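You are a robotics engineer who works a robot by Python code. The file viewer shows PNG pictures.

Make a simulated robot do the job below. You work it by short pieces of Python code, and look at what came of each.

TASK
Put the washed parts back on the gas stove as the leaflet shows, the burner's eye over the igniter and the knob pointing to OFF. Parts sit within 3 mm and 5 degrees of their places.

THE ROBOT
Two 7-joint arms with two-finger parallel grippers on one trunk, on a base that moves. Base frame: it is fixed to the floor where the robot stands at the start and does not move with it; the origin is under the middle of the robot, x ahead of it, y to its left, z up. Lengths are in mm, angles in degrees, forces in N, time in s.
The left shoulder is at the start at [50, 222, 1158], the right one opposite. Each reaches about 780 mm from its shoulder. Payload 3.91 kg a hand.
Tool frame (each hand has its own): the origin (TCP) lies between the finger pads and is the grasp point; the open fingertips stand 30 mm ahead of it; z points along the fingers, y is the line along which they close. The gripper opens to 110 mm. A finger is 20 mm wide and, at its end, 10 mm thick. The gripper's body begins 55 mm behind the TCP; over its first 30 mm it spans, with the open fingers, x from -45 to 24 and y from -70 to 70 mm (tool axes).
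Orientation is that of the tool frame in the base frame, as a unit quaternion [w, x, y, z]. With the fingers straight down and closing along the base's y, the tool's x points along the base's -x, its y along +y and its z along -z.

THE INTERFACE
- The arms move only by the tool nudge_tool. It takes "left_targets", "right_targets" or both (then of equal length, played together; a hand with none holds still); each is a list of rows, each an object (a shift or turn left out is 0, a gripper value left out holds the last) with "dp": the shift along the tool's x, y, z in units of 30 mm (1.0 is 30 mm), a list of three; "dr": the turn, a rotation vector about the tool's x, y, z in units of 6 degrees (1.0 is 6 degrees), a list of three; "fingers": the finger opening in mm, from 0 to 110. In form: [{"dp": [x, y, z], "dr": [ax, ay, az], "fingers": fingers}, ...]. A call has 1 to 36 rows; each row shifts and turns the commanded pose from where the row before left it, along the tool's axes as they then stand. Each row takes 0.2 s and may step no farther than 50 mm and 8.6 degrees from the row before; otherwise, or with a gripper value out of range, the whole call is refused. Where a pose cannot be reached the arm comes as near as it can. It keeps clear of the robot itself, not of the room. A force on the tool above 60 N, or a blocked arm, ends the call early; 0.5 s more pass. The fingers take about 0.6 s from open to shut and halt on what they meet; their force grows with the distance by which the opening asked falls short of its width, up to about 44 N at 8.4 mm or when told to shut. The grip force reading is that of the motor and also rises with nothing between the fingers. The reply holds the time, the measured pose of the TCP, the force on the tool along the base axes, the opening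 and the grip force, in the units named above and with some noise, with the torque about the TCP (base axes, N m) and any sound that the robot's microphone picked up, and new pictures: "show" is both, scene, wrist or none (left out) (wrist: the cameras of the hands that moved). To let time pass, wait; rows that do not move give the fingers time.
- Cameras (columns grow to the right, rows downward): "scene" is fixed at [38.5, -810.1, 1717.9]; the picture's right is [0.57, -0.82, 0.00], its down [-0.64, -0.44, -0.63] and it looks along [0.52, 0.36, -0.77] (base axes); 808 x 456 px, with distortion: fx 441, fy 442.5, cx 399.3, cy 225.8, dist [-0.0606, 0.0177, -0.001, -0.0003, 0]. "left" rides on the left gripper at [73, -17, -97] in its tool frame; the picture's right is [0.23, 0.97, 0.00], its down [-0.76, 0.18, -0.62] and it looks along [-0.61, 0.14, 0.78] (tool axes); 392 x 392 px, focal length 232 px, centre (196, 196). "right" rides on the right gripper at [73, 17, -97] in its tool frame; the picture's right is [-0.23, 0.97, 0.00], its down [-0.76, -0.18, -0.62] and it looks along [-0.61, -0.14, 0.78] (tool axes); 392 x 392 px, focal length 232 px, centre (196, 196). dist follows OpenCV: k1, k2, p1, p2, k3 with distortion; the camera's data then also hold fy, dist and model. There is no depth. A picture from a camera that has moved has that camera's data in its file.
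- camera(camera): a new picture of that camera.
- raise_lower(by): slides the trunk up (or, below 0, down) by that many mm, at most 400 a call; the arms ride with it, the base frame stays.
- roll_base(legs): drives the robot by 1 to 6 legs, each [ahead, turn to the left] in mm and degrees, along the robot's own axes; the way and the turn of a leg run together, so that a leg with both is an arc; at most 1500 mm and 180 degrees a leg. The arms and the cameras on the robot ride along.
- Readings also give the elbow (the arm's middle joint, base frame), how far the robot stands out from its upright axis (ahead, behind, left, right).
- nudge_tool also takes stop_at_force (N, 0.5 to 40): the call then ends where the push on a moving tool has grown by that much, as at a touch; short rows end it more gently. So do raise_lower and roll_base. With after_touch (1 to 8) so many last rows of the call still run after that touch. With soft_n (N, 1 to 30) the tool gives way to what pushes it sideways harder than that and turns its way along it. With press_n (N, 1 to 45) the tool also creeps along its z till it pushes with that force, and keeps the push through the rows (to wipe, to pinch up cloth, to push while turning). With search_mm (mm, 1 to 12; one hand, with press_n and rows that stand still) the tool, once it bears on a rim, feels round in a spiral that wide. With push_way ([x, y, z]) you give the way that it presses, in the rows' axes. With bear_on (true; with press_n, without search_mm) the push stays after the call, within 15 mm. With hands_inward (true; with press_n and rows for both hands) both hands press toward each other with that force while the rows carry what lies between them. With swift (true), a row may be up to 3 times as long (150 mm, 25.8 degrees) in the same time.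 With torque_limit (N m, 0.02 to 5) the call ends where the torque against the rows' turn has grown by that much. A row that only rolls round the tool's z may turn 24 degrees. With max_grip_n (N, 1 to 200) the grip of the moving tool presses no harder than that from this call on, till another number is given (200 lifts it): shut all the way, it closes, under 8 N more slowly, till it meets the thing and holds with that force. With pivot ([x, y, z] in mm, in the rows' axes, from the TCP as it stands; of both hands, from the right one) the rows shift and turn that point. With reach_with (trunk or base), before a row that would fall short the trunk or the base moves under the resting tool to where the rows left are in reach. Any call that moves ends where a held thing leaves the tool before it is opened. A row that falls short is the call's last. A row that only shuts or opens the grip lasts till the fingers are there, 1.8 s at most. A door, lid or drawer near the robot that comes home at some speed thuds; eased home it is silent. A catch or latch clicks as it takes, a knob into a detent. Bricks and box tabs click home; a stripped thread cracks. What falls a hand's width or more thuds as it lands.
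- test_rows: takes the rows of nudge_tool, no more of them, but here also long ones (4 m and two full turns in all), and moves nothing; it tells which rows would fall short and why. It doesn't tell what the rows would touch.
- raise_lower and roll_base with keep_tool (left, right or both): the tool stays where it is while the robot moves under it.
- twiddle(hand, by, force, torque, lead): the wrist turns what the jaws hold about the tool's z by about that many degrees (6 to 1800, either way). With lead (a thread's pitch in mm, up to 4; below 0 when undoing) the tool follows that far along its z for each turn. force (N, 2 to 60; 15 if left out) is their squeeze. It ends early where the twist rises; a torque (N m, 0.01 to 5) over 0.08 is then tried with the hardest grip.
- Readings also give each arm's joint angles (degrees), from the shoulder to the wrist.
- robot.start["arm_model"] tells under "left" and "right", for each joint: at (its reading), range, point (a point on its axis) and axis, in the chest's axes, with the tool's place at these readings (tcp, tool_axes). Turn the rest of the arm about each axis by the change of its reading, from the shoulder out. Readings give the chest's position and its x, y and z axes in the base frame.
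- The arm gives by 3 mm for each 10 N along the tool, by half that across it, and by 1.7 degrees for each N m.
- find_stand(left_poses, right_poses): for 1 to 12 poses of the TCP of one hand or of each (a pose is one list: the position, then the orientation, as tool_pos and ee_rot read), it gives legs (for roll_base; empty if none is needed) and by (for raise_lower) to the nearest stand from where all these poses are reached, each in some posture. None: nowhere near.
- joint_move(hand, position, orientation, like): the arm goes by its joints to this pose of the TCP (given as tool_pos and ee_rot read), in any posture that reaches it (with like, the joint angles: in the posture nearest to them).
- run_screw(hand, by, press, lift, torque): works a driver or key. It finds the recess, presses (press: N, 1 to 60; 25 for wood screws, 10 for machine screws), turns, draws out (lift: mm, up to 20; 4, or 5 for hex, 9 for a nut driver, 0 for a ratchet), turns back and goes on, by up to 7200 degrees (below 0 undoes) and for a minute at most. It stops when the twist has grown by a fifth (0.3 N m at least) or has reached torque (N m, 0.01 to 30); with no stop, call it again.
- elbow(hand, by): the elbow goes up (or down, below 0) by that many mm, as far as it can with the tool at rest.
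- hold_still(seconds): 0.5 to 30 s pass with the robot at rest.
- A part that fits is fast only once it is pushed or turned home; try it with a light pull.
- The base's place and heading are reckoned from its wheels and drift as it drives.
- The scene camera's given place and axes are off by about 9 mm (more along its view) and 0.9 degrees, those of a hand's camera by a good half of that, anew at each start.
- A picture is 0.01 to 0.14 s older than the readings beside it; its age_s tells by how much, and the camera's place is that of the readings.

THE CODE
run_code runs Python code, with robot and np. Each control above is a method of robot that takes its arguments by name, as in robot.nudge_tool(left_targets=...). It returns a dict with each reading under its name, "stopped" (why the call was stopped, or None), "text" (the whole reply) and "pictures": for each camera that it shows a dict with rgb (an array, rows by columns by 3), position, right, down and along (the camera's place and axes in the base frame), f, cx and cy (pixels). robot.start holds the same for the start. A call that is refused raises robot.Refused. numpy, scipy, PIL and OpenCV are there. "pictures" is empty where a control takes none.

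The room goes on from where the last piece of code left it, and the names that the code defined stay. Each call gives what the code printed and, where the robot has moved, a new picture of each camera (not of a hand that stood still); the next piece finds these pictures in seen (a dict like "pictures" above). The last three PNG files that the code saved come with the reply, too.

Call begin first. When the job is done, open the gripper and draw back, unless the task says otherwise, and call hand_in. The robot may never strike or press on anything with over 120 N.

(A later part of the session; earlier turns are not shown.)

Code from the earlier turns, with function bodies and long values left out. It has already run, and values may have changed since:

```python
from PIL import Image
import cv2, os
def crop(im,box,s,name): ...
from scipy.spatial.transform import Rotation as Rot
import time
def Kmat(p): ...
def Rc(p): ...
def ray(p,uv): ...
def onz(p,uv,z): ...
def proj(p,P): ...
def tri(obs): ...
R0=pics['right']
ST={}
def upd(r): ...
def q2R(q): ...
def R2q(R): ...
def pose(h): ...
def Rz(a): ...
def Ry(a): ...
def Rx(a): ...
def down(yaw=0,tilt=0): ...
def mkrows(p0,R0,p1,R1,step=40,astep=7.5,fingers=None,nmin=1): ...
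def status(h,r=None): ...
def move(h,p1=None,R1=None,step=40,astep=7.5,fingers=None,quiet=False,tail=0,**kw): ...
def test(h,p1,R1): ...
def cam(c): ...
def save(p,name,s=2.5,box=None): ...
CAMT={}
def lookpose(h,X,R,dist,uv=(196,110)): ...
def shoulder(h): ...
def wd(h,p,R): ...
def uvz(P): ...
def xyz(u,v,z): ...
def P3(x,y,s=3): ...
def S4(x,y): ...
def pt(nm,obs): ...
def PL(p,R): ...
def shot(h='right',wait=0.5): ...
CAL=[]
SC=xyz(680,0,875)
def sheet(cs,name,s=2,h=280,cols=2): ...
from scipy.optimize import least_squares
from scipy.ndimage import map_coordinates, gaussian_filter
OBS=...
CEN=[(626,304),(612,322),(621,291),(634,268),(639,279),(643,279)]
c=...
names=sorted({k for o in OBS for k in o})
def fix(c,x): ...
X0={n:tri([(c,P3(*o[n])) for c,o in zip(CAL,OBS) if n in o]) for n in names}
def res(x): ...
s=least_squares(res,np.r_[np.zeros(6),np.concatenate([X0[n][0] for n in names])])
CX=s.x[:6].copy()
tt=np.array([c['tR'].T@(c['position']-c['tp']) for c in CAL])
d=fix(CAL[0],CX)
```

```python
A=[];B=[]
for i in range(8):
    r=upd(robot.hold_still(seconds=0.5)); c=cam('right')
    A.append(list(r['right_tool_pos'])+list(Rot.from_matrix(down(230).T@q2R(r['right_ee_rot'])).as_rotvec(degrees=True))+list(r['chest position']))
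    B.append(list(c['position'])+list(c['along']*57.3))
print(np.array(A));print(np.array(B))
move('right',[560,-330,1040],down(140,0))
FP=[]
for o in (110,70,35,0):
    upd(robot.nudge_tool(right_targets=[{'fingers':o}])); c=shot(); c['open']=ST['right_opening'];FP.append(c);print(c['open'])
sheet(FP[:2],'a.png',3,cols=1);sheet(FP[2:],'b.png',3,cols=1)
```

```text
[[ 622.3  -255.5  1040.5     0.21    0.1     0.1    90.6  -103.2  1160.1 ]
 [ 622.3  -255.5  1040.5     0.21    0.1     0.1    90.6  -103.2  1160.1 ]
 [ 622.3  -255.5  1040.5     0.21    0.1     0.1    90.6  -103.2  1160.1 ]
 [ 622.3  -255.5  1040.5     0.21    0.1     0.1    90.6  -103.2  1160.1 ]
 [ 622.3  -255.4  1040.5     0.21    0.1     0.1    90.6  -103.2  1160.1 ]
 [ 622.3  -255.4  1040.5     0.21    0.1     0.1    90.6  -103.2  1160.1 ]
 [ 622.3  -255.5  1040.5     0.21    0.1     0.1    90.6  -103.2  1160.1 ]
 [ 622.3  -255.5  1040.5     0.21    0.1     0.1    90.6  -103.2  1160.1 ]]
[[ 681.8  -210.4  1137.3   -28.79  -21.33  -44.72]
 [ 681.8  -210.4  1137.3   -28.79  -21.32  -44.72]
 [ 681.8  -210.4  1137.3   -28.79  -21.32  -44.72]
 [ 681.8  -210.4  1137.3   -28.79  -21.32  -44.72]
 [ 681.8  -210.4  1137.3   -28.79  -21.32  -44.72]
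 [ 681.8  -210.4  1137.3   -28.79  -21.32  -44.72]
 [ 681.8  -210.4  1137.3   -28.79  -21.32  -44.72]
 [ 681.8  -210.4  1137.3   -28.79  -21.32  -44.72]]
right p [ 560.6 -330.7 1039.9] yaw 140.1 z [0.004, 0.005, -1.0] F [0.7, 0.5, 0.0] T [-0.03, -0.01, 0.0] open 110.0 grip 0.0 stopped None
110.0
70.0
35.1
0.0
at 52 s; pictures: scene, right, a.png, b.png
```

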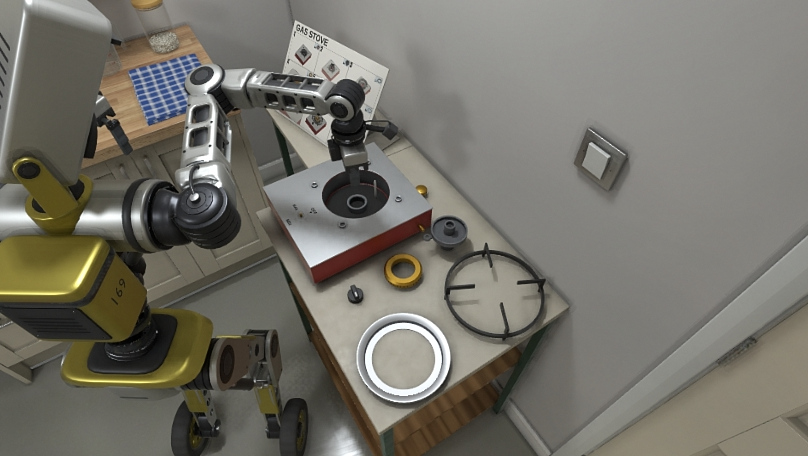

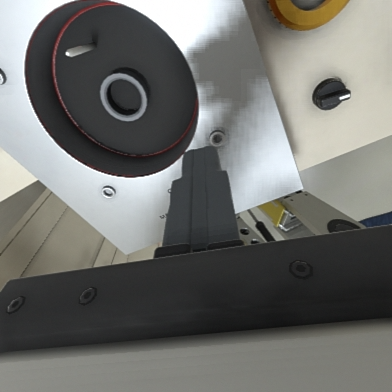

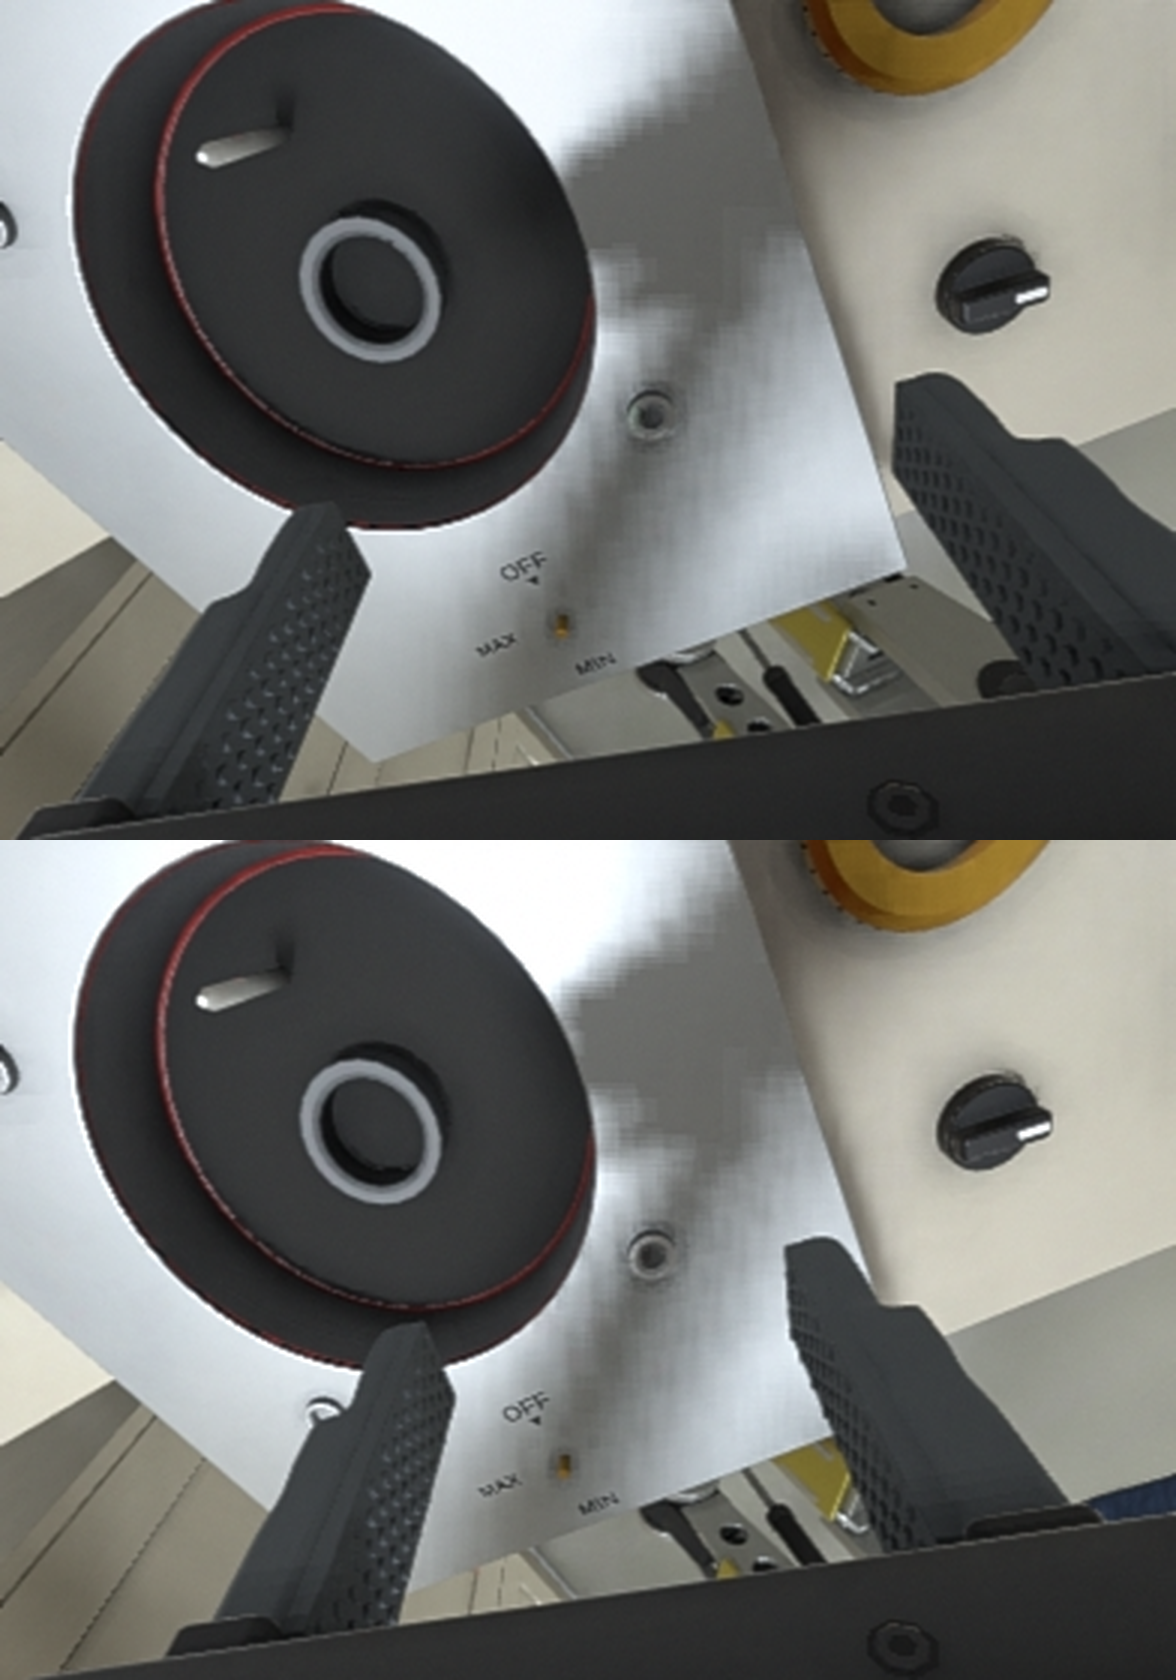

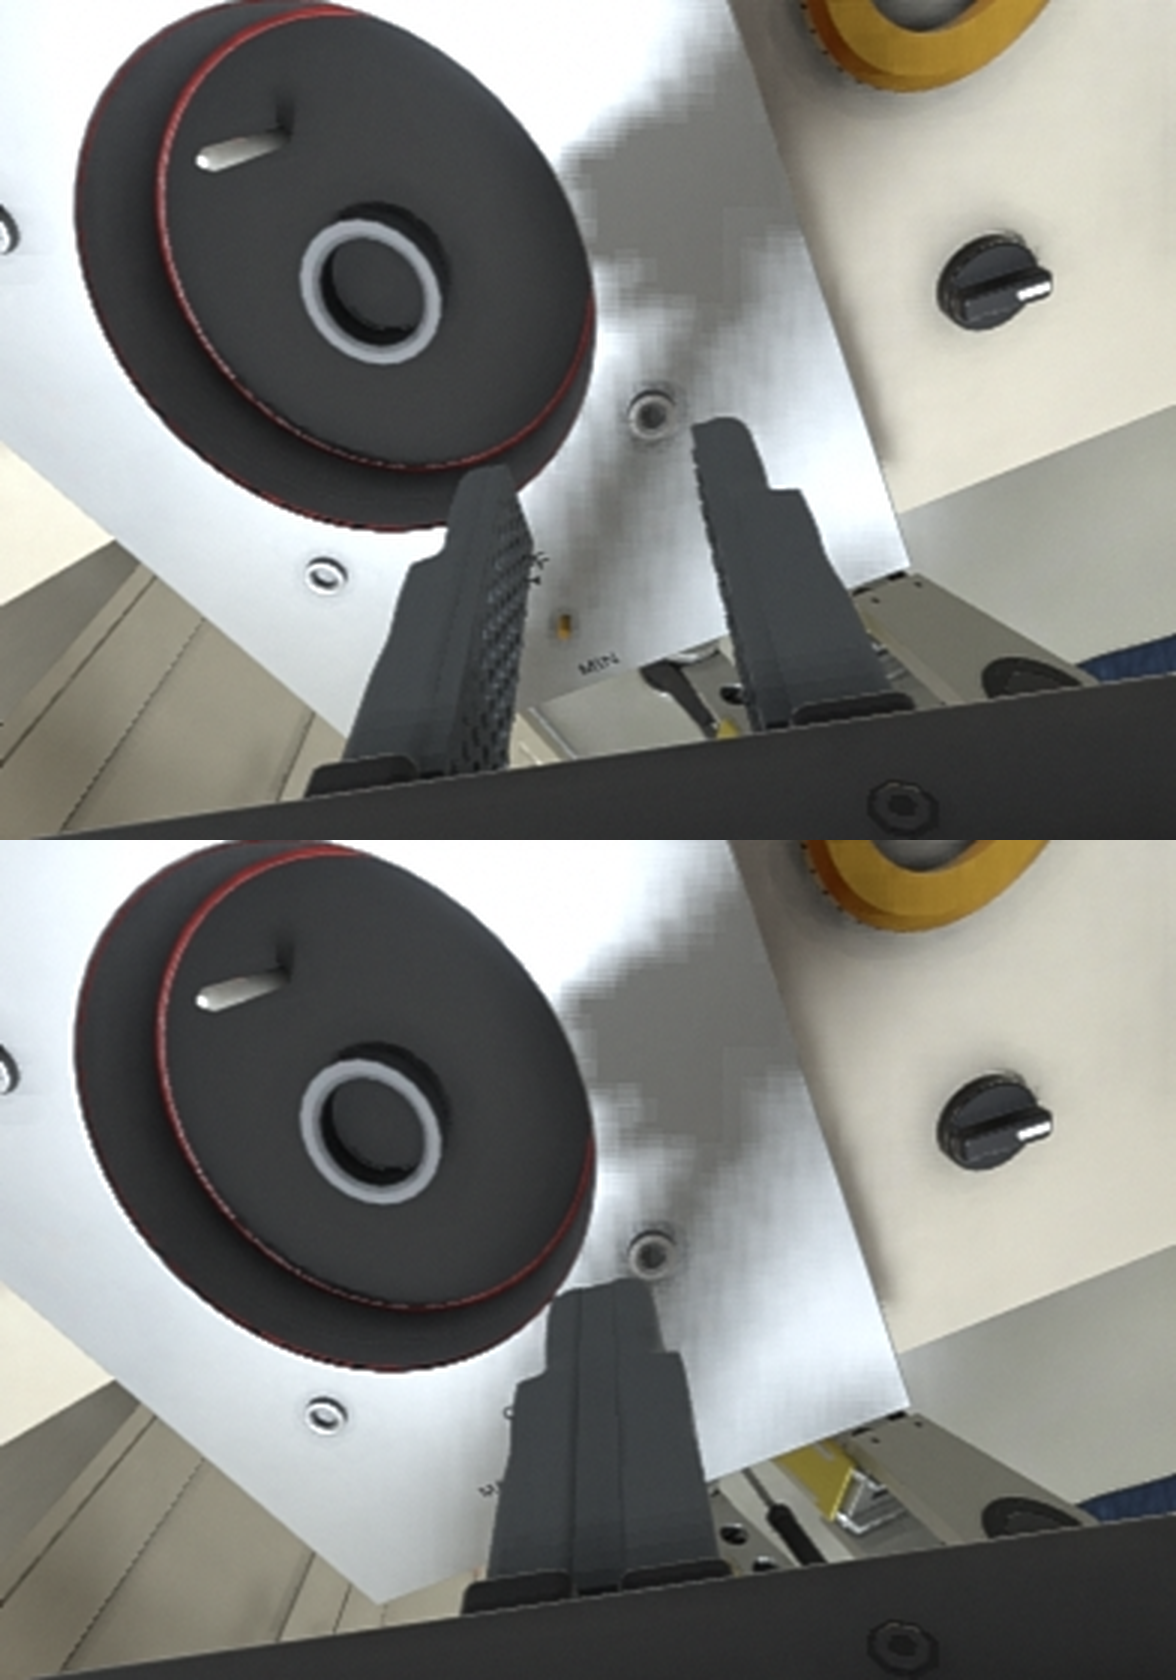

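```python
for c in FP: print(c['tp'],c['position'],c['tR'].T@(c['position']-c['tp']), Rot.from_matrix((c['tR'].T@Rc(c))@CAMT['right'][1].T).as_rotvec(degrees=True))
for c in CAL: print(Rot.from_matrix((c['tR'].T@Rc(c))@CAMT['right'][1].T).as_rotvec(degrees=True))
def circ(C,r,n=72,a0=0,a1=360):
    a=np.radians(np.linspace(a0,a1,n,endpoint=False)); return np.array(C)+r*np.stack([np.cos(a),np.sin(a),0*a],1)
def gray(c): return c['rgb'].astype(float).mean(2)
def edges(c,C,r,sign,w=3,n=90,thr=6,G=None,mask=None):
    # sign +1: brighter outside
    G=gaussian_filter(gray(c) if G is None else G,0.5)
    a=proj(c,circ(C,r,n)); b=proj(c,circ(C,r+1,n)); t=np.roll(a,-1,0)-np.roll(a,1,0)
    out=[]; s=np.arange(-w,w+.01,.25)
    for p,q,tt in zip(a,b,t):
        nn=np.array([tt[1],-tt[0]]);nn/=np.linalg.norm(nn)
        if nn@(q-p)<0: nn=-nn
        if not(w+1<p[0]<G.shape[1]-w-2 and w+1<p[1]<G.shape[0]-w-2): continue
        if mask is not None and mask[int(p[1]),int(p[0])]: continue
        P=p+s[:,None]*nn; v=map_coordinates(G,[P[:,1],P[:,0]],order=3,prefilter=True) if False else map_coordinates(G,[P[:,1],P[:,0]],order=1)
        g=np.gradient(v,.25); g=np.abs(g) if sign==0 else g*sign
        g=gaussian_filter(g,1.5); k=int(np.argmax(g))
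        if g[k]<thr or k<2 or k>len(s)-3: continue
        ww=np.clip(g-g[k]*.5,0,None)*(np.abs(s-s[k])<1.6)
        out.append(p+nn*(ww@s/ww.sum()))
    return np.array(out).reshape(-1,2)
def bp(c,uv,z):
    uv=np.atleast_2d(uv); v=np.c_[(uv[:,0]-c['cx'])/c['f'],(uv[:,1]-c['cy'])/c['f'],np.ones(len(uv))]@Rc(c).T
    k=(z-c['position'][2])/v[:,2]; return c['position']+v*k[:,None],k
def cres(c,uv,C,r):
    P,k=bp(c,uv,C[2]); return (np.linalg.norm(P[:,:2]-C[:2],axis=1)-r)*c['f']/k
def overlay(c,curves,name=None,s=3,pts=(),h=280,box=None):
    box=box or (0,0,392,h)
    I=np.array(Image.fromarray(c['rgb']).crop(box).resize((int((box[2]-box[0])*s),int((box[3]-box[1])*s)),Image.LANCZOS))
    o=np.array(box[:2])
    for P in curves:
        for q in (proj(c,P)-o+.5)*s-.5:
            if np.all(np.abs(q)<5000): cv2.circle(I,(int(round(q[0])),int(round(q[1]))),1,(0,255,0),-1)
    for E in pts:
        for q in (np.array(E)-o+.5)*s-.5: cv2.circle(I,(int(round(q[0])),int(round(q[1]))),1,(255,0,255),-1)
    if name: Image.fromarray(I).save(name)
    return I
cen=s.x[6+3*names.index('cen'):][:3]
d=fix(CAL[0],CX)
print(np.linalg.norm(bp(d,np.array([P3(382,300),P3(886,280),P3(630,541)]),878)[0][:,:2]-cen[:2],axis=1))
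print(np.linalg.norm(bp(d,np.array([P3(558,300),P3(695,304),P3(579,304),P3(676,304)]),835.6)[0][:,:2]-cen[:2],axis=1))
```

```text
[ 560.7 -330.5 1039.9] [ 605.5 -390.1 1138.3] [ 72.71  16.76 -98.36] [-0.05  0.04  0.  ]
[ 560.7 -330.5 1039.8] [ 605.3 -390.7 1139. ] [ 73.05  16.89 -99.16] [-0.03  0.11  0.12]
[ 560.7 -330.5 1039.9] [ 605.3 -390.8 1139. ] [ 73.12  16.96 -99.06] [-0.02  0.11  0.13]
[ 560.7 -330.5 1039.9] [ 605.3 -390.8 1139. ] [ 73.12  16.96 -99.06] [-0.02  0.1   0.12]
[-0.27  0.06 -0.09]
[-0.19 -0.01 -0.  ]
[-0.04  0.17  0.03]
[-0.13 -0.01  0.  ]
[-0.21  0.09  0.09]
[-0.1  -0.11 -0.01]
[91.82 94.6  93.04]
[28.16 30.31 19.18 22.21]
at 52 s; pictures: none, as the robot has not moved
```

```python
VIEWS=CAL+[FP[0],FP[3]]
OB2=OBS+[{'FR':(651,415),'ign':(206,156),'stem':(562,632),'tri':(533,581),'cFR':(906,568),'cFL':(374,762)},{'FR':(651,415),'FL':(324,576),'ign':(206,160),'cFR':(910,569),'cFL':(380,764)}]
OB2=[{k:v for k,v in o.items() if k!='cen'} for o in OB2]
names2=sorted({k for o in OB2 for k in o}-{'cFR','cFL'})
OB2=[{k:v for k,v in o.items() if k in names2} for o in OB2]
# finger mask (open)
def fmask(open_=110):
    m=np.zeros((392,392),np.uint8)
    for poly in ([(290,505),(340,490),(382,574),(280,820),(0,850),(200,590)],[(885,375),(945,360),(1070,425),(1176,525),(1176,700),(1030,700),(883,470)],[(0,820),(1176,660),(1176,1176),(0,1176)]):
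        cv2.fillPoly(m,[(np.array(poly)/3).astype(np.int32)],1)
    return cv2.dilate(m,np.ones((5,5)))>0
FM=fmask()
E=[]
for i,c in enumerate(VIEWS):
    d=fix(c,CX)
    m=FM if i<7 else None
    e1=edges(d,[cen[0],cen[1],878],93,+1,w=4,thr=20,mask=m); e2=edges(d,cen,29,-1,w=3,thr=6,mask=m);e3=edges(d,cen,21,+1,w=3,thr=6,mask=m)
    E.append((e1,e2,e3))
FING=[(110,(331,503),(896,383)),(70,(424,483),(786,405)),(35.1,(505,465),(694,425))]
FING2=[(110,(371,574),(893,468))]
tmean=np.mean([c['tR'].T@(c['position']-c['tp']) for c in VIEWS+[R0|{'tp':np.array(robot.start['right_tool_pos']),'tR':q2R(robot.start['right_ee_rot'])}]],0)
Cmean=Rot.from_matrix([c['tR'].T@Rc(c) for c in VIEWS]).mean().as_matrix()
print(tmean,Cmean)
def fromtcp(c):
    d=dict(c); d['position']=c['tp']+c['tR']@tmean; d['right'],d['down'],d['along']=(c['tR']@Cmean).T; return d
TOOLCAM=dict(position=tmean,right=Cmean[:,0],down=Cmean[:,1],along=Cmean[:,2],f=232.1,cx=196.,cy=196.)
def solve(src,pp):
    Vs=[dict(src(c),cx=pp,cy=pp) for c in VIEWS]
    def res(x):
        r=[]
        y=x[6:15];pts=x[15:].reshape(-1,3)
        for c,o,e in zip(Vs,OB2,E):
            d=fix(c,x)
            for n,uv in o.items(): r+=list((proj(d,pts[names2.index(n)])[0]-P3(*uv))/0.5)
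            r+=list(cres(d,e[0],np.array([y[0],y[1],y[2]]),y[3])/1.0)
            r+=list(cres(d,e[1],np.array([y[4],y[5],y[6]]),y[7])/1.5)
            r+=list(cres(d,e[2],np.array([y[4],y[5],y[6]]),y[8])/1.5)
        r+=list(x[:3]/4)+list(x[3:6]/0.5)
        return np.array(r)
    x0=np.r_[CX,cen[0],cen[1],878,93,cen,29,21,np.concatenate([s.x[6+3*names.index(n):][:3] for n in names2])]
    so=least_squares(res,x0,loss='soft_l1')
    print('cost',so.cost,len(so.fun),'cx',so.x[:6],'sd',np.sqrt(np.diag(np.linalg.inv(so.jac.T@so.jac)))[:6])
    print('well',uvz(so.x[6:9]),so.x[9],'sock',uvz(so.x[10:13]),so.x[13:15])
    d=fix(dict(TOOLCAM,cx=pp,cy=pp),so.x)
    for FF in (FING,FING2):
        def rf(y): return np.concatenate([np.r_[proj(d,[y[0],y[1]-o/2,y[2]])[0]-P3(*a),proj(d,[y[0],y[1]+o/2,y[2]])[0]-P3(*b)] for o,a,b in FF])
        sf=least_squares(rf,[10,0,30]);print('finger corner',sf.x,sf.fun)
    return so
for pp in (196,195.5):
    so1=solve(lambda c:c,pp); so2=solve(fromtcp,pp)
```

```text
[ 72.94  17.31 -98.05] [[-0.23 -0.76 -0.61]
 [ 0.97 -0.18 -0.14]
 [-0.   -0.62  0.78]]
cost 213.3015887330223 1784 cx [ -3.67  20.   -20.07   0.07  -0.06  -0.43] sd [0.71 7.22 9.05 0.17 0.14 0.08]
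well [683.94  -2.15 915.8 ] 88.39026364915144 sock [684.05  -2.22 880.7 ] [27.12 20.51]
finger corner [11.14  0.51 -6.06] [-0.39 -0.8   0.97  0.28 -0.12 -0.55 -0.32  0.73  1.25 -0.37 -1.41  0.58]
finger corner [-7.51  0.7  -5.1 ] [-0.25 -1.32  0.22  1.19]
cost 190.44336909619597 1784 cx [-1.45  4.05  0.69  0.33 -0.57 -0.32] sd [0.68 2.79 3.36 0.16 0.13 0.08]
well [684.74  -2.75 887.9 ] 88.83316504242438 sock [684.9   -2.82 852.38] [27.3  20.67]
finger corner [10.95  1.52 20.32] [-0.15 -0.43  1.04 -0.16 -0.08 -0.27 -0.42  0.5   1.16 -0.19 -1.57  0.5 ]
finger corner [-7.66  1.49 21.35] [-0.19 -1.01  0.17  0.9 ]
cost 211.65621852582626 1784 cx [ -3.85  20.42 -20.13   0.23  -0.13  -0.44] sd [0.72 7.25 9.07 0.17 0.14 0.08]
well [683.94  -2.14 916.14] 88.44116872699668 sock [684.05  -2.22 881.09] [27.13 20.52]
finger corner [10.96  0.39 -6.37] [-0.38 -0.81  0.99  0.28 -0.12 -0.55 -0.32  0.74  1.24 -0.37 -1.43  0.59]
finger corner [-7.71  0.58 -5.36] [-0.25 -1.33  0.22  1.19]
cost 188.70236676762647 1784 cx [-1.55  4.33  0.75  0.48 -0.66 -0.34] sd [0.68 2.82 3.39 0.16 0.13 0.08]
well [684.74  -2.74 888.05] 88.87789667726571 sock [684.9   -2.82 852.56] [27.31 20.68]
finger corner [10.78  1.44 20.2 ] [-0.13 -0.44  1.06 -0.16 -0.08 -0.28 -0.42  0.5   1.15 -0.19 -1.59  0.51]
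finger corner [-7.86  1.42 21.27] [-0.2  -1.03  0.18  0.92]
at 52 s; pictures: none, as the robot has not moved
```

```python
upd(robot.nudge_tool(right_targets=[{'fingers':110}]))
CAL2=[]
for yaw,tilt,X,dist in ((157,-25,xyz(660,0,870),260),(110,20,xyz(680,0,870),250),(67,-30,xyz(660,0,870),260),(0,-25,xyz(680,0,870),250),(-10,15,xyz(680,0,870),230),(-10,0,xyz(680,0,870),340)):
    R=down(yaw,tilt); p=lookpose('right',X,R,dist,(205,105))
    print(uvz(p),wd('right',p,R),uvz(p+R@tmean))
```

```text
[ 726.64    9.37 1003.72] 495.6141325571976 [ 834.19   -7.93 1061.76]
[ 655.08   40.96 1001.7 ] 360.26055110269664 [ 666.29    3.55 1118.78]
[669.37 -78.05 997.41] 335.0395109365476 [ 652.07 -190.24 1045.85]
[628.63 -32.35 996.33] 233.20682073454546 [ 522.88  -58.44 1054.36]
[717.49  -1.99 985.32] 455.95510695134556 [ 669.68    4.74 1098.9 ]
[ 654.61  -12.76 1095.72] 367.985514728418 [ 579.65  -12.3  1193.76]
at 53 s; pictures: scene, right
```

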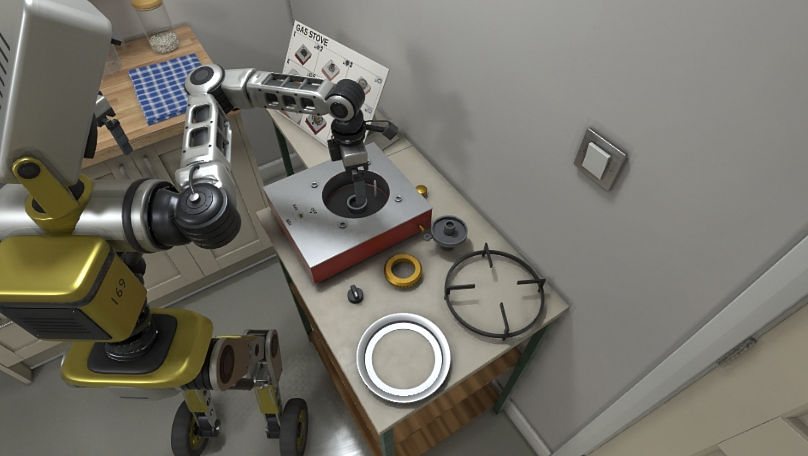

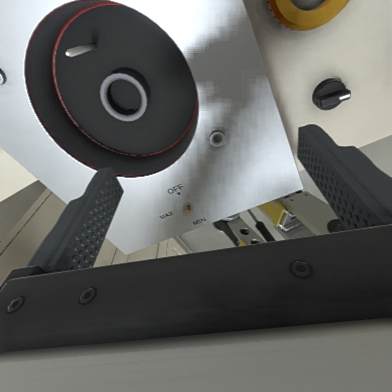

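```python
def can(h,p1,R1):
    p0,R0=pose(h)
    t=robot.test_rows(**{h+'_targets':mkrows(p0,R0,np.array(p1,float),R1,45,8)[:36]})['text']
    if 'every row is in reach' not in t: print(t); return False
    return True
for yaw,tilt,X,dist in ((157,-25,xyz(660,0,870),260),(110,20,xyz(680,0,870),250),(67,-30,xyz(660,0,870),260),(10,-20,xyz(690,0,870),250),(-10,15,xyz(680,0,870),230),(-10,0,xyz(680,0,870),340)):
    R=down(yaw,tilt); p=lookpose('right',X,R,dist,(205,105))
    if can('right',p,R):
        move('right',p,R); CAL2.append(shot()); print(ST['right_joint angles'],ST['right_elbow'])
PTS={n:so2.x[15:].reshape(-1,3)[i]-[0,0,9] for i,n in enumerate(names2)}
sheet(CAL2[:2],'a.png',3,cols=1);sheet(CAL2[2:4],'b.png',3,cols=1);sheet(CAL2[4:],'c.png',3,cols=1)
```

```text
right p [ 672.1 -275.8 1003.3] yaw 157.2 z [-0.393, 0.163, -0.905] F [0.8, 0.4, 0.5] T [0.0, -0.04, -0.01] open 110.0 grip 0.1 stopped None
[103.6, 3.4, 105.0, 73.0, 64.7, 103.2, -17.3] [513.6, -135.9, 1221.1]
right hand would fall short: row 8 (row 8: the arm would meet the robot's body; short by 4.0 mm and 4.0 degrees; another posture of the arm reaches the last pose; with reach_with the robot looks for a place from which the rows are in reach)
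right p [ 586.9 -332.9  996.1] yaw 66.7 z [0.198, 0.461, -0.865] F [-0.6, 0.2, -0.1] T [0.02, 0.02, -0.01] open 110.0 grip 0.1 stopped None
[113.6, 5.8, 103.0, 118.0, 88.5, 93.2, 25.5] [507.1, -155.0, 1273.3]
right p [ 586.4 -288.2 1001.4] yaw 9.9 z [0.341, 0.055, -0.938] F [0.3, -1.0, 0.5] T [0.0, 0.01, -0.01] open 110.0 grip 0.0 stopped None
[111.5, -22.2, 103.3, 132.3, 99.1, 71.8, 90.4] [422.8, -39.0, 1257.9]
right p [ 659.8 -281.2  985.7] yaw -10.0 z [-0.269, 0.044, -0.962] F [0.0, 0.0, -0.5] T [-0.02, 0.02, -0.01] open 110.0 grip 0.2 stopped None
[101.5, -4.3, 102.4, 85.0, 68.3, 92.4, 145.1] [495.6, -98.4, 1210.3]
right p [ 598.2 -265.1 1096.5] yaw -10.1 z [0.006, -0.001, -1.0] F [0.3, 0.4, 0.1] T [0.03, 0.01, -0.02] open 110.0 grip 0.1 stopped None
[115.1, -22.9, 91.6, 110.4, 65.6, 89.7, 135.8] [414.7, -39.2, 1277.8]
at 65 s; pictures: scene, right, a.png, b.png, c.png
```

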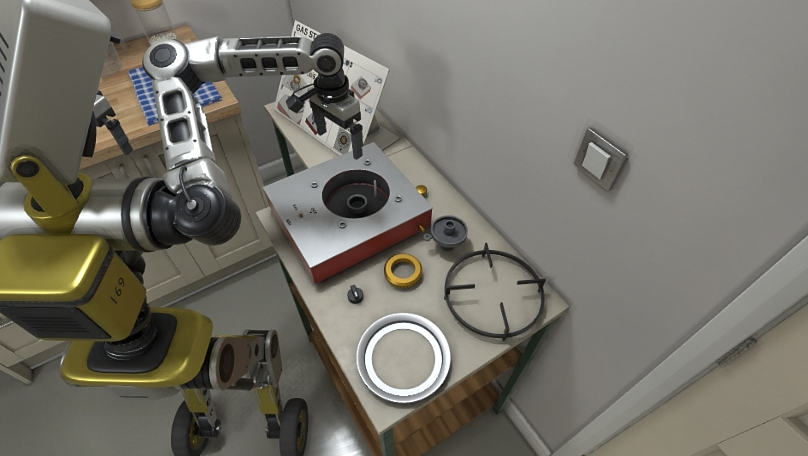

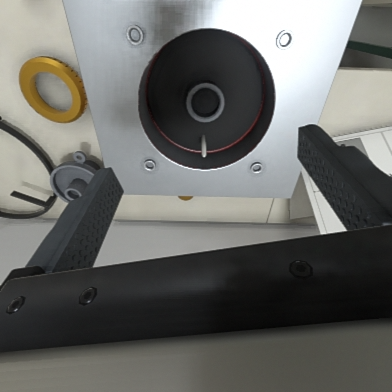

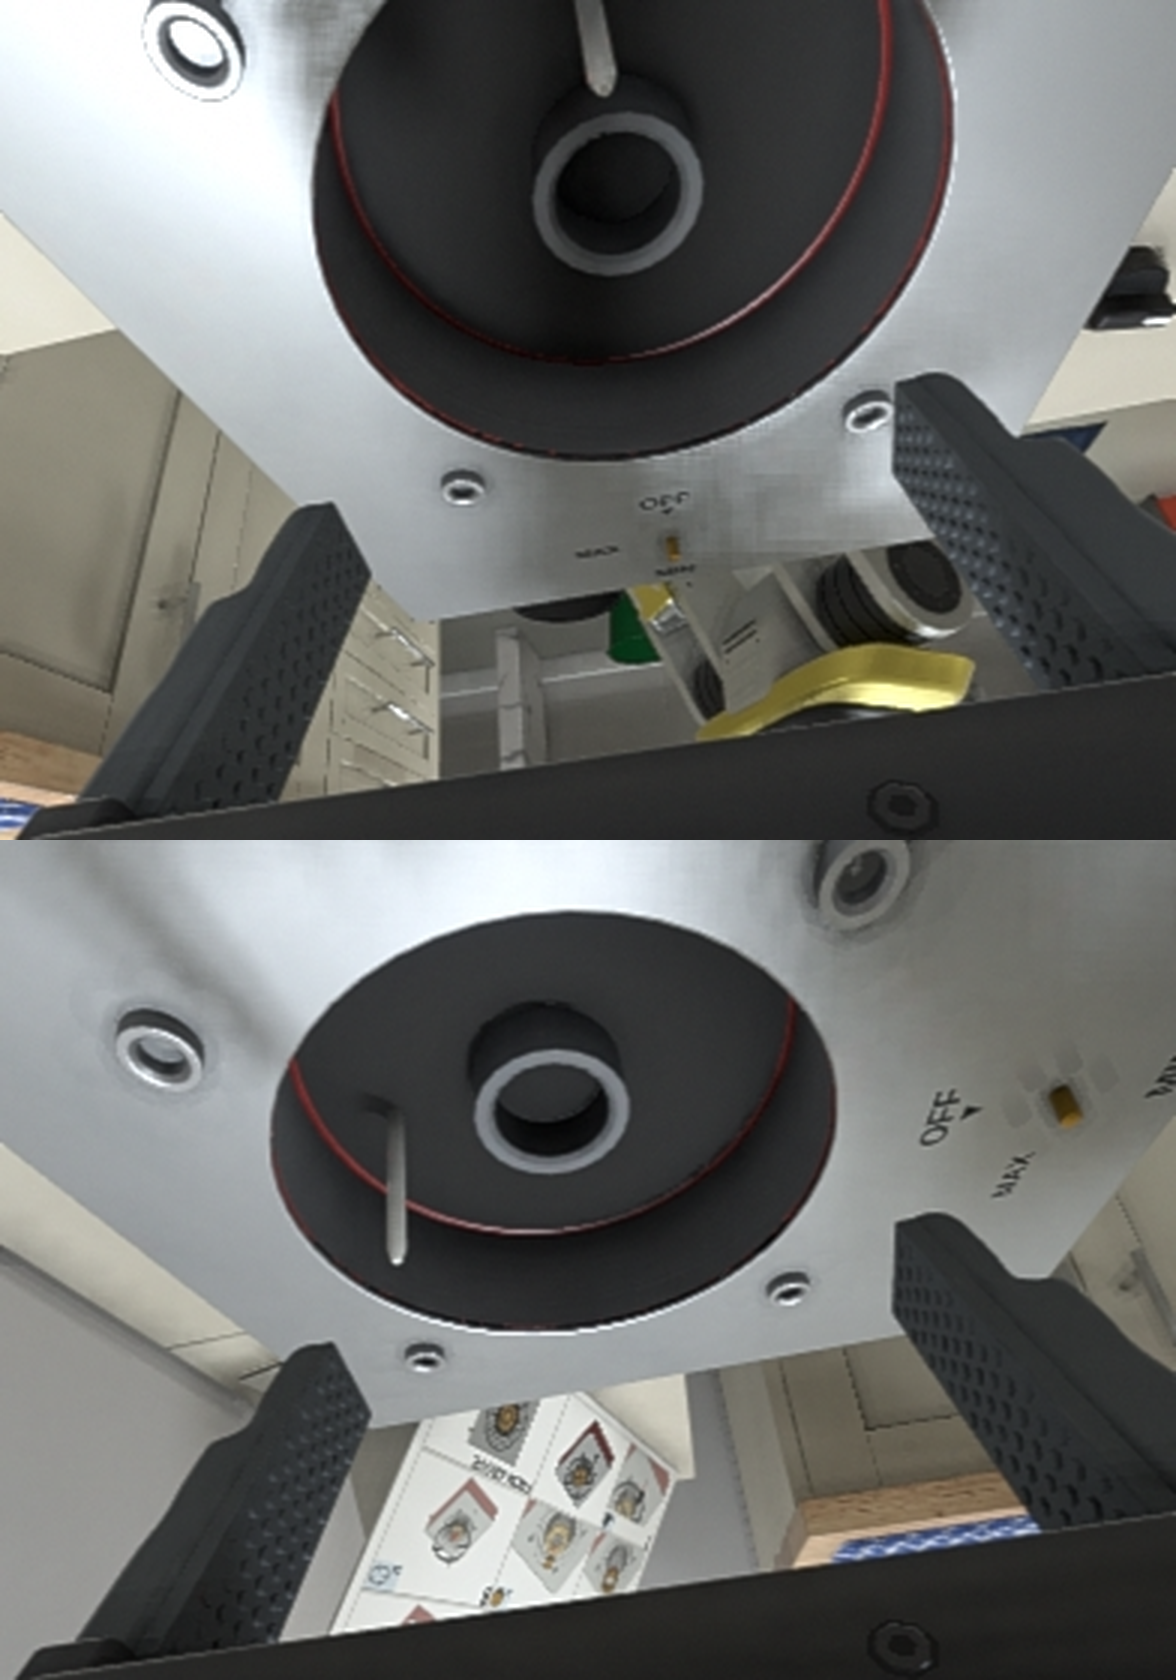

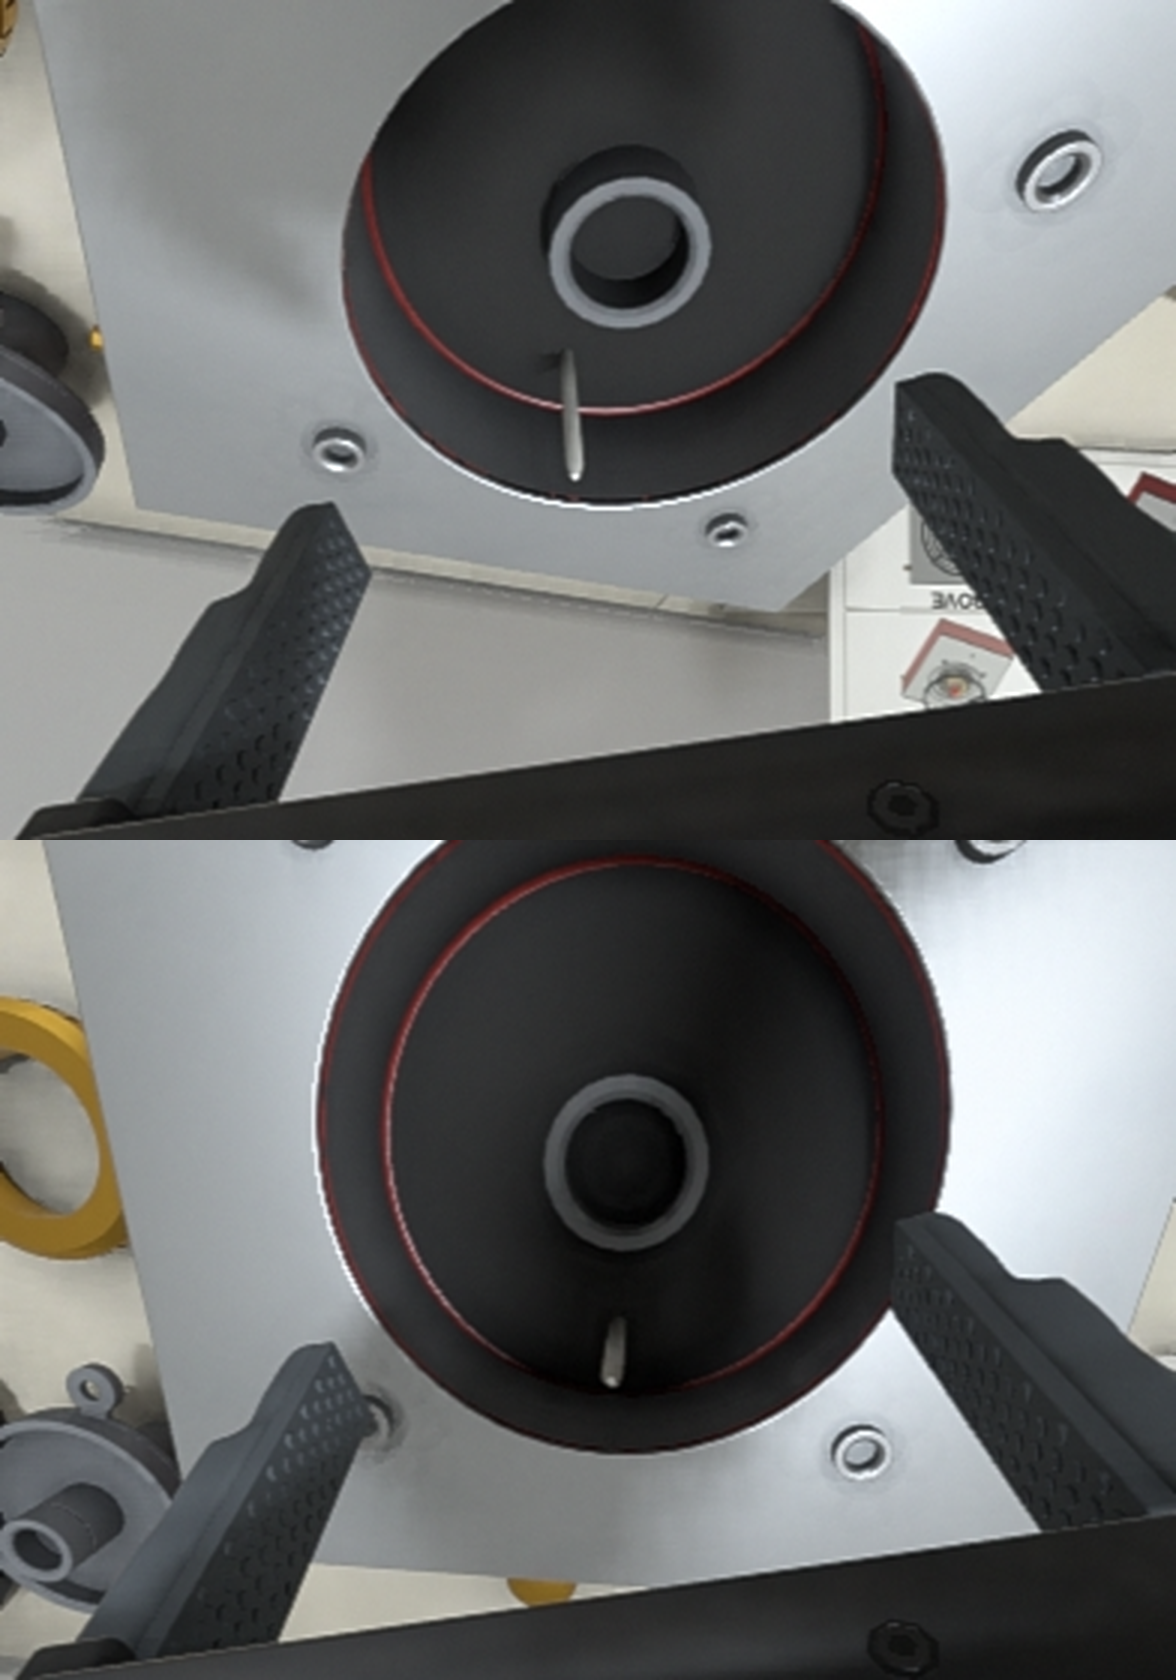

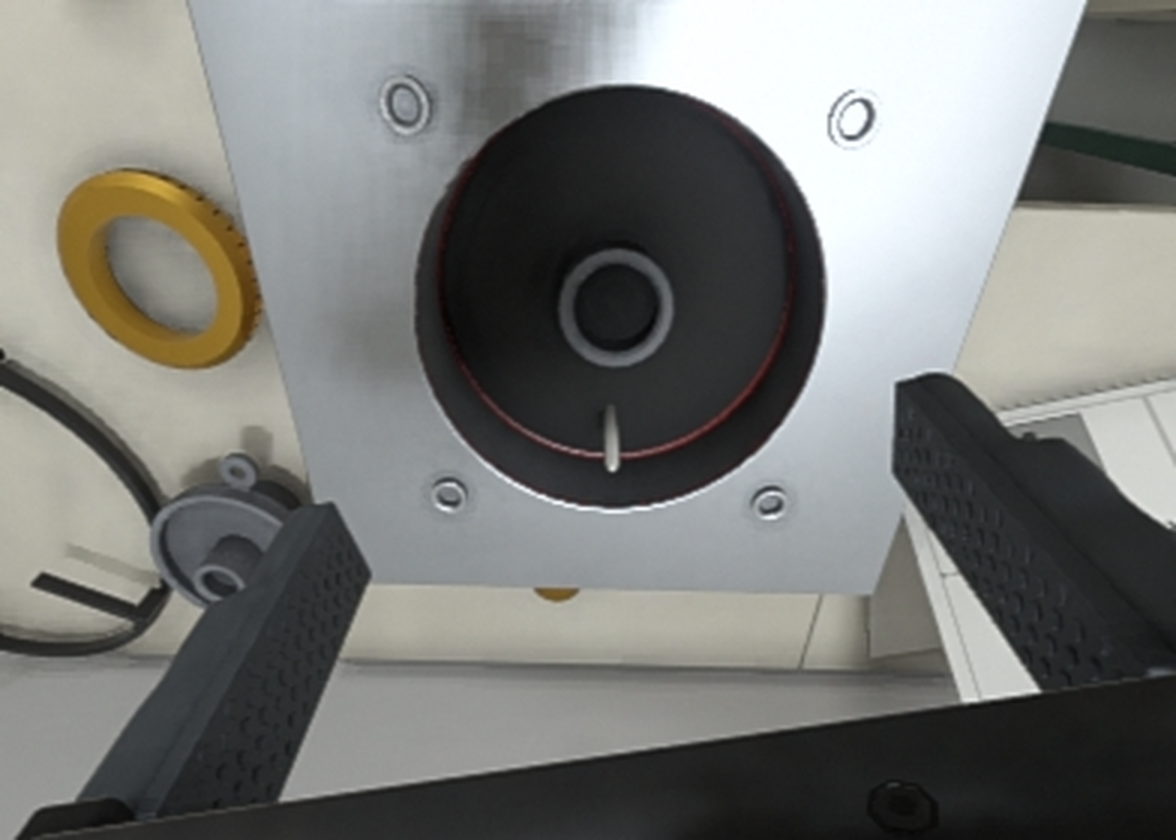

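```python
VIEWS=CAL+[FP[0],FP[3]]+CAL2
OB3=OB2+[{'BL':(194,44),'FL':(463,490),'FR':(868,414),'ign':(604,92),'stem':(673,557),'tri':(667,511)},
{'BR':(160,214),'FR':(861,38),'FL':(789,453),'BL':(424,520),'ign':(397,422),'stem':(1071,279),'tri':(971,271)},
{'BR':(339,453),'BL':(725,532),'FL':(1061,175),'ign':(575,477),'cBR':(135,506),'cBL':(780,610)},
{'BL':(860,614),'ign':(612,542)},
{'FR':(404,104),'FL':(854,119),'BR':(449,496),'BL':(769,504),'ign':(612,468),'cBL':(873,594)}]
def blend(c,w=0.5):
    a=fromtcp(c); d=dict(c); d['position']=w*a['position']+(1-w)*np.array(c['position'])
    d['right'],d['down'],d['along']=Rot.from_matrix([Rc(a),Rc(c)]).mean([w,1-w]).as_matrix().T
    d['cx']=d['cy']=195.5
    return d
Vs=[blend(c) for c in VIEWS]
x6=np.array([-2.5,0,2,0.3,-0.5,-0.3])
wc=xyz(684.7,-2.7,880);sc_=xyz(684.8,-2.8,844.5)
def getE(Vs,x6,wc,sc_,dv=None):
    E=[]
    for i,c in enumerate(Vs):
        d=fix(c,x6); 
        if dv is not None: d=fix(d,dv[i])
        m=FM if i!=7 else None
        E.append((edges(d,wc,88.9,+1,w=4,thr=15,mask=m),edges(d,sc_,27.3,-1,w=2.5,thr=6,mask=m),edges(d,sc_,20.7,+1,w=2.5,thr=6,mask=m)))
    return E
def solve2(E,x0):
    nV=len(Vs);nP=len(names2)
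    def res(x):
        r=[];y=x[6:15];pts=x[15:15+3*nP].reshape(-1,3);dv=x[15+3*nP:15+3*nP+6*nV].reshape(-1,6);fg=x[-2:]
        for c,o,e,q in zip(Vs,OB3,E,dv):
            d=fix(fix(c,x),q)
            for n,uv in o.items(): r+=list((proj(d,pts[names2.index(n)])[0]-P3(*uv))/0.4)
            for ee,C,rr,sg in ((e[0],y[0:3],y[3],.8),(e[1],y[4:7],y[7],.8),(e[2],y[4:7],y[8],.8)):
                z=cres(d,ee,C,rr)/sg; r+=list(z/(1+z*z)**.25)
            r+=list(q[:3]/0.6)+list(q[3:]/0.12)
        d=fix(dict(TOOLCAM,cx=195.5,cy=195.5),x)
        for sx,FF in ((1,FING),(-1,FING2)):
            for o,a,b in FF: r+=list(np.r_[proj(d,[sx*fg[0],-o/2,fg[1]])[0]-P3(*a),proj(d,[sx*fg[0],o/2,fg[1]])[0]-P3(*b)]/1.0)
        r+=[(fg[1]-29.5)/3]
        r+=list(x[:3]/4)+list(x[3:6]/0.5)
        return np.array(r)
    so=least_squares(res,x0)
    x=so.x;sd=np.sqrt(np.diag(np.linalg.inv(so.jac.T@so.jac)))
    print('cost',so.cost,len(so.fun),'cx',x[:6],'sd',sd[:15],'fg',x[-2:])
    print('well',uvz(x[6:9]),x[9],'sock',uvz(x[10:13]),x[13:15])
    for i,n in enumerate(names2): print(n,uvz(x[15+3*i:18+3*i]))
    print(x[15+3*nP:-2].reshape(-1,6)); print(so.fun[-23:-6])
    return so
t0=time.time()
x0=np.r_[x6,wc,88.9,sc_,27.3,20.7,np.concatenate([PTS[n] for n in names2]),np.zeros(6*len(Vs)),9.3,29.5]
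E=getE(Vs,x6,wc,sc_); so=solve2(E,x0);print(time.time()-t0)
```

```text
cost 284.03477676527194 3392 cx [-3.54  0.7   6.48  0.31 -0.34 -0.2 ] sd [0.37 0.76 0.99 0.07 0.13 0.12 0.24 0.25 0.89 0.32 0.24 0.25 0.91 0.1
 0.08] fg [ 9.33 27.97]
well [684.47  -2.31 884.88] 87.64247461582407 sock [684.6   -2.4  849.82] [26.89 20.32]
BL [767.53  75.04 889.24]
BR [762.3  -84.92 889.33]
FL [607.05  79.88 889.99]
FR [601.95 -80.02 889.59]
cBL [828.5  142.92 884.61]
cBR [ 819.15 -156.38  884.81]
ign [741.99  -4.26 897.71]
stem [530.71   2.25 896.61]
tri [556.22   1.34 886.4 ]
[[-0.06 -0.2   0.27  0.04  0.08 -0.06]
 [ 0.15 -0.24  0.04  0.09 -0.01  0.02]
 [-0.01  0.29 -0.04 -0.02 -0.02 -0.  ]
 [ 0.18 -0.19  0.18  0.05 -0.01  0.  ]
 [ 0.25 -0.29  0.28  0.06  0.06  0.  ]
 [ 0.44 -0.4  -0.16  0.12  0.04  0.04]
 [-0.54  0.18 -0.41  0.06 -0.04 -0.09]
 [-0.49  0.16 -0.18  0.06 -0.02 -0.09]
 [ 0.2   0.23  0.11 -0.1  -0.04  0.02]
 [ 0.1  -0.34 -0.4  -0.17 -0.   -0.02]
 [-0.16 -0.1   0.1  -0.11 -0.03  0.06]
 [ 0.12 -0.47 -0.65  0.06  0.05  0.03]
 [-0.14  0.13 -0.06  0.   -0.06 -0.01]]
[ 0.69 -0.43 -0.02  0.09  0.56 -0.26 -0.96  0.67  1.59 -0.16 -1.74  0.62
  0.09 -0.26 -0.24  1.66 -0.51]
40.792065382003784
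at 65 s; pictures: none, as the robot has not moved
```

```python
CX=so.x[:6].copy()
PTS={n:so.x[15+3*i:18+3*i].copy() for i,n in enumerate(names2)}
WC=so.x[6:9].copy(); SOCK=so.x[10:13].copy()
def cal(c): return fix(blend(c),CX)
TC=fix(dict(TOOLCAM,cx=195.5,cy=195.5),CX); CAMT['right']=(TC['position'],Rc(TC)); print(CAMT['right'])
def view(X,yaw,tilt,dist,uv=(205,105),zmin=935):
    R=down(yaw,tilt); p=lookpose('right',X,R,dist,uv)
    low=min((p+R@np.array(q))[2] for q in ([10,65,30],[10,-65,30],[-10,65,30],[-10,-65,30],[100,17,-85]))
    if low<zmin: print('too low',low,uvz(p)); return None
    if not can('right',p,R): return None
    move('right',p,R); return cal(shot())
B=xyz(832,-210,855)
BV=[view(B,-25,0,230),view(B,-30,-35,250),view(B,40,-15,230),view(B,100,0,230)]
print(ST['right_joint angles'],ST['right_elbow'])
BV=[b for b in BV if b is not None]
def sheet2(cs,name,box=(120,20,290,190),s=4.5,cols=2):
    ims=[Image.fromarray(c['rgb']).crop(box).resize((int((box[2]-box[0])*s),int((box[3]-box[1])*s)),Image.LANCZOS) for c in cs]
    W,H=ims[0].size; out=Image.new('RGB',(W*cols,H*((len(ims)+cols-1)//cols)))
    for i,I in enumerate(ims): out.paste(I,((i%cols)*W,(i//cols)*H))
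    out.save(name)
sheet2(BV,'a.png',box=(125,25,285,185),s=4)
```

```text
(array([ 69.28,  12.82, -93.41]), array([[-0.23, -0.77, -0.6 ],
       [ 0.97, -0.18, -0.15],
       [ 0.01, -0.62,  0.79]]))
right p [ 687.1 -526.5  982. ] yaw -24.7 z [-0.004, 0.001, -1.0] F [0.1, 0.0, -0.3] T [-0.02, 0.03, -0.01] open 110.0 grip 0.0 stopped None
right p [ 605.1 -477.7  972.6] yaw -29.8 z [0.502, -0.28, -0.818] F [0.4, 0.7, -1.0] T [0.02, 0.0, 0.02] open 110.0 grip 0.2 stopped None
right p [ 663.8 -543.5  978. ] yaw 40.0 z [0.194, 0.168, -0.966] F [-0.6, 0.1, 0.9] T [0.02, -0.02, 0.0] open 110.0 grip 0.0 stopped None
right p [ 687.6 -514.9  981.8] yaw 100.0 z [-0.004, -0.005, -1.0] F [0.7, -0.7, -0.4] T [0.03, -0.03, -0.01] open 110.0 grip 0.2 stopped None
[100.4, 28.8, 95.9, 69.9, 77.3, 82.9, 15.6] [550.6, -263.3, 1204.7]
at 75 s; pictures: scene, right, a.png
```

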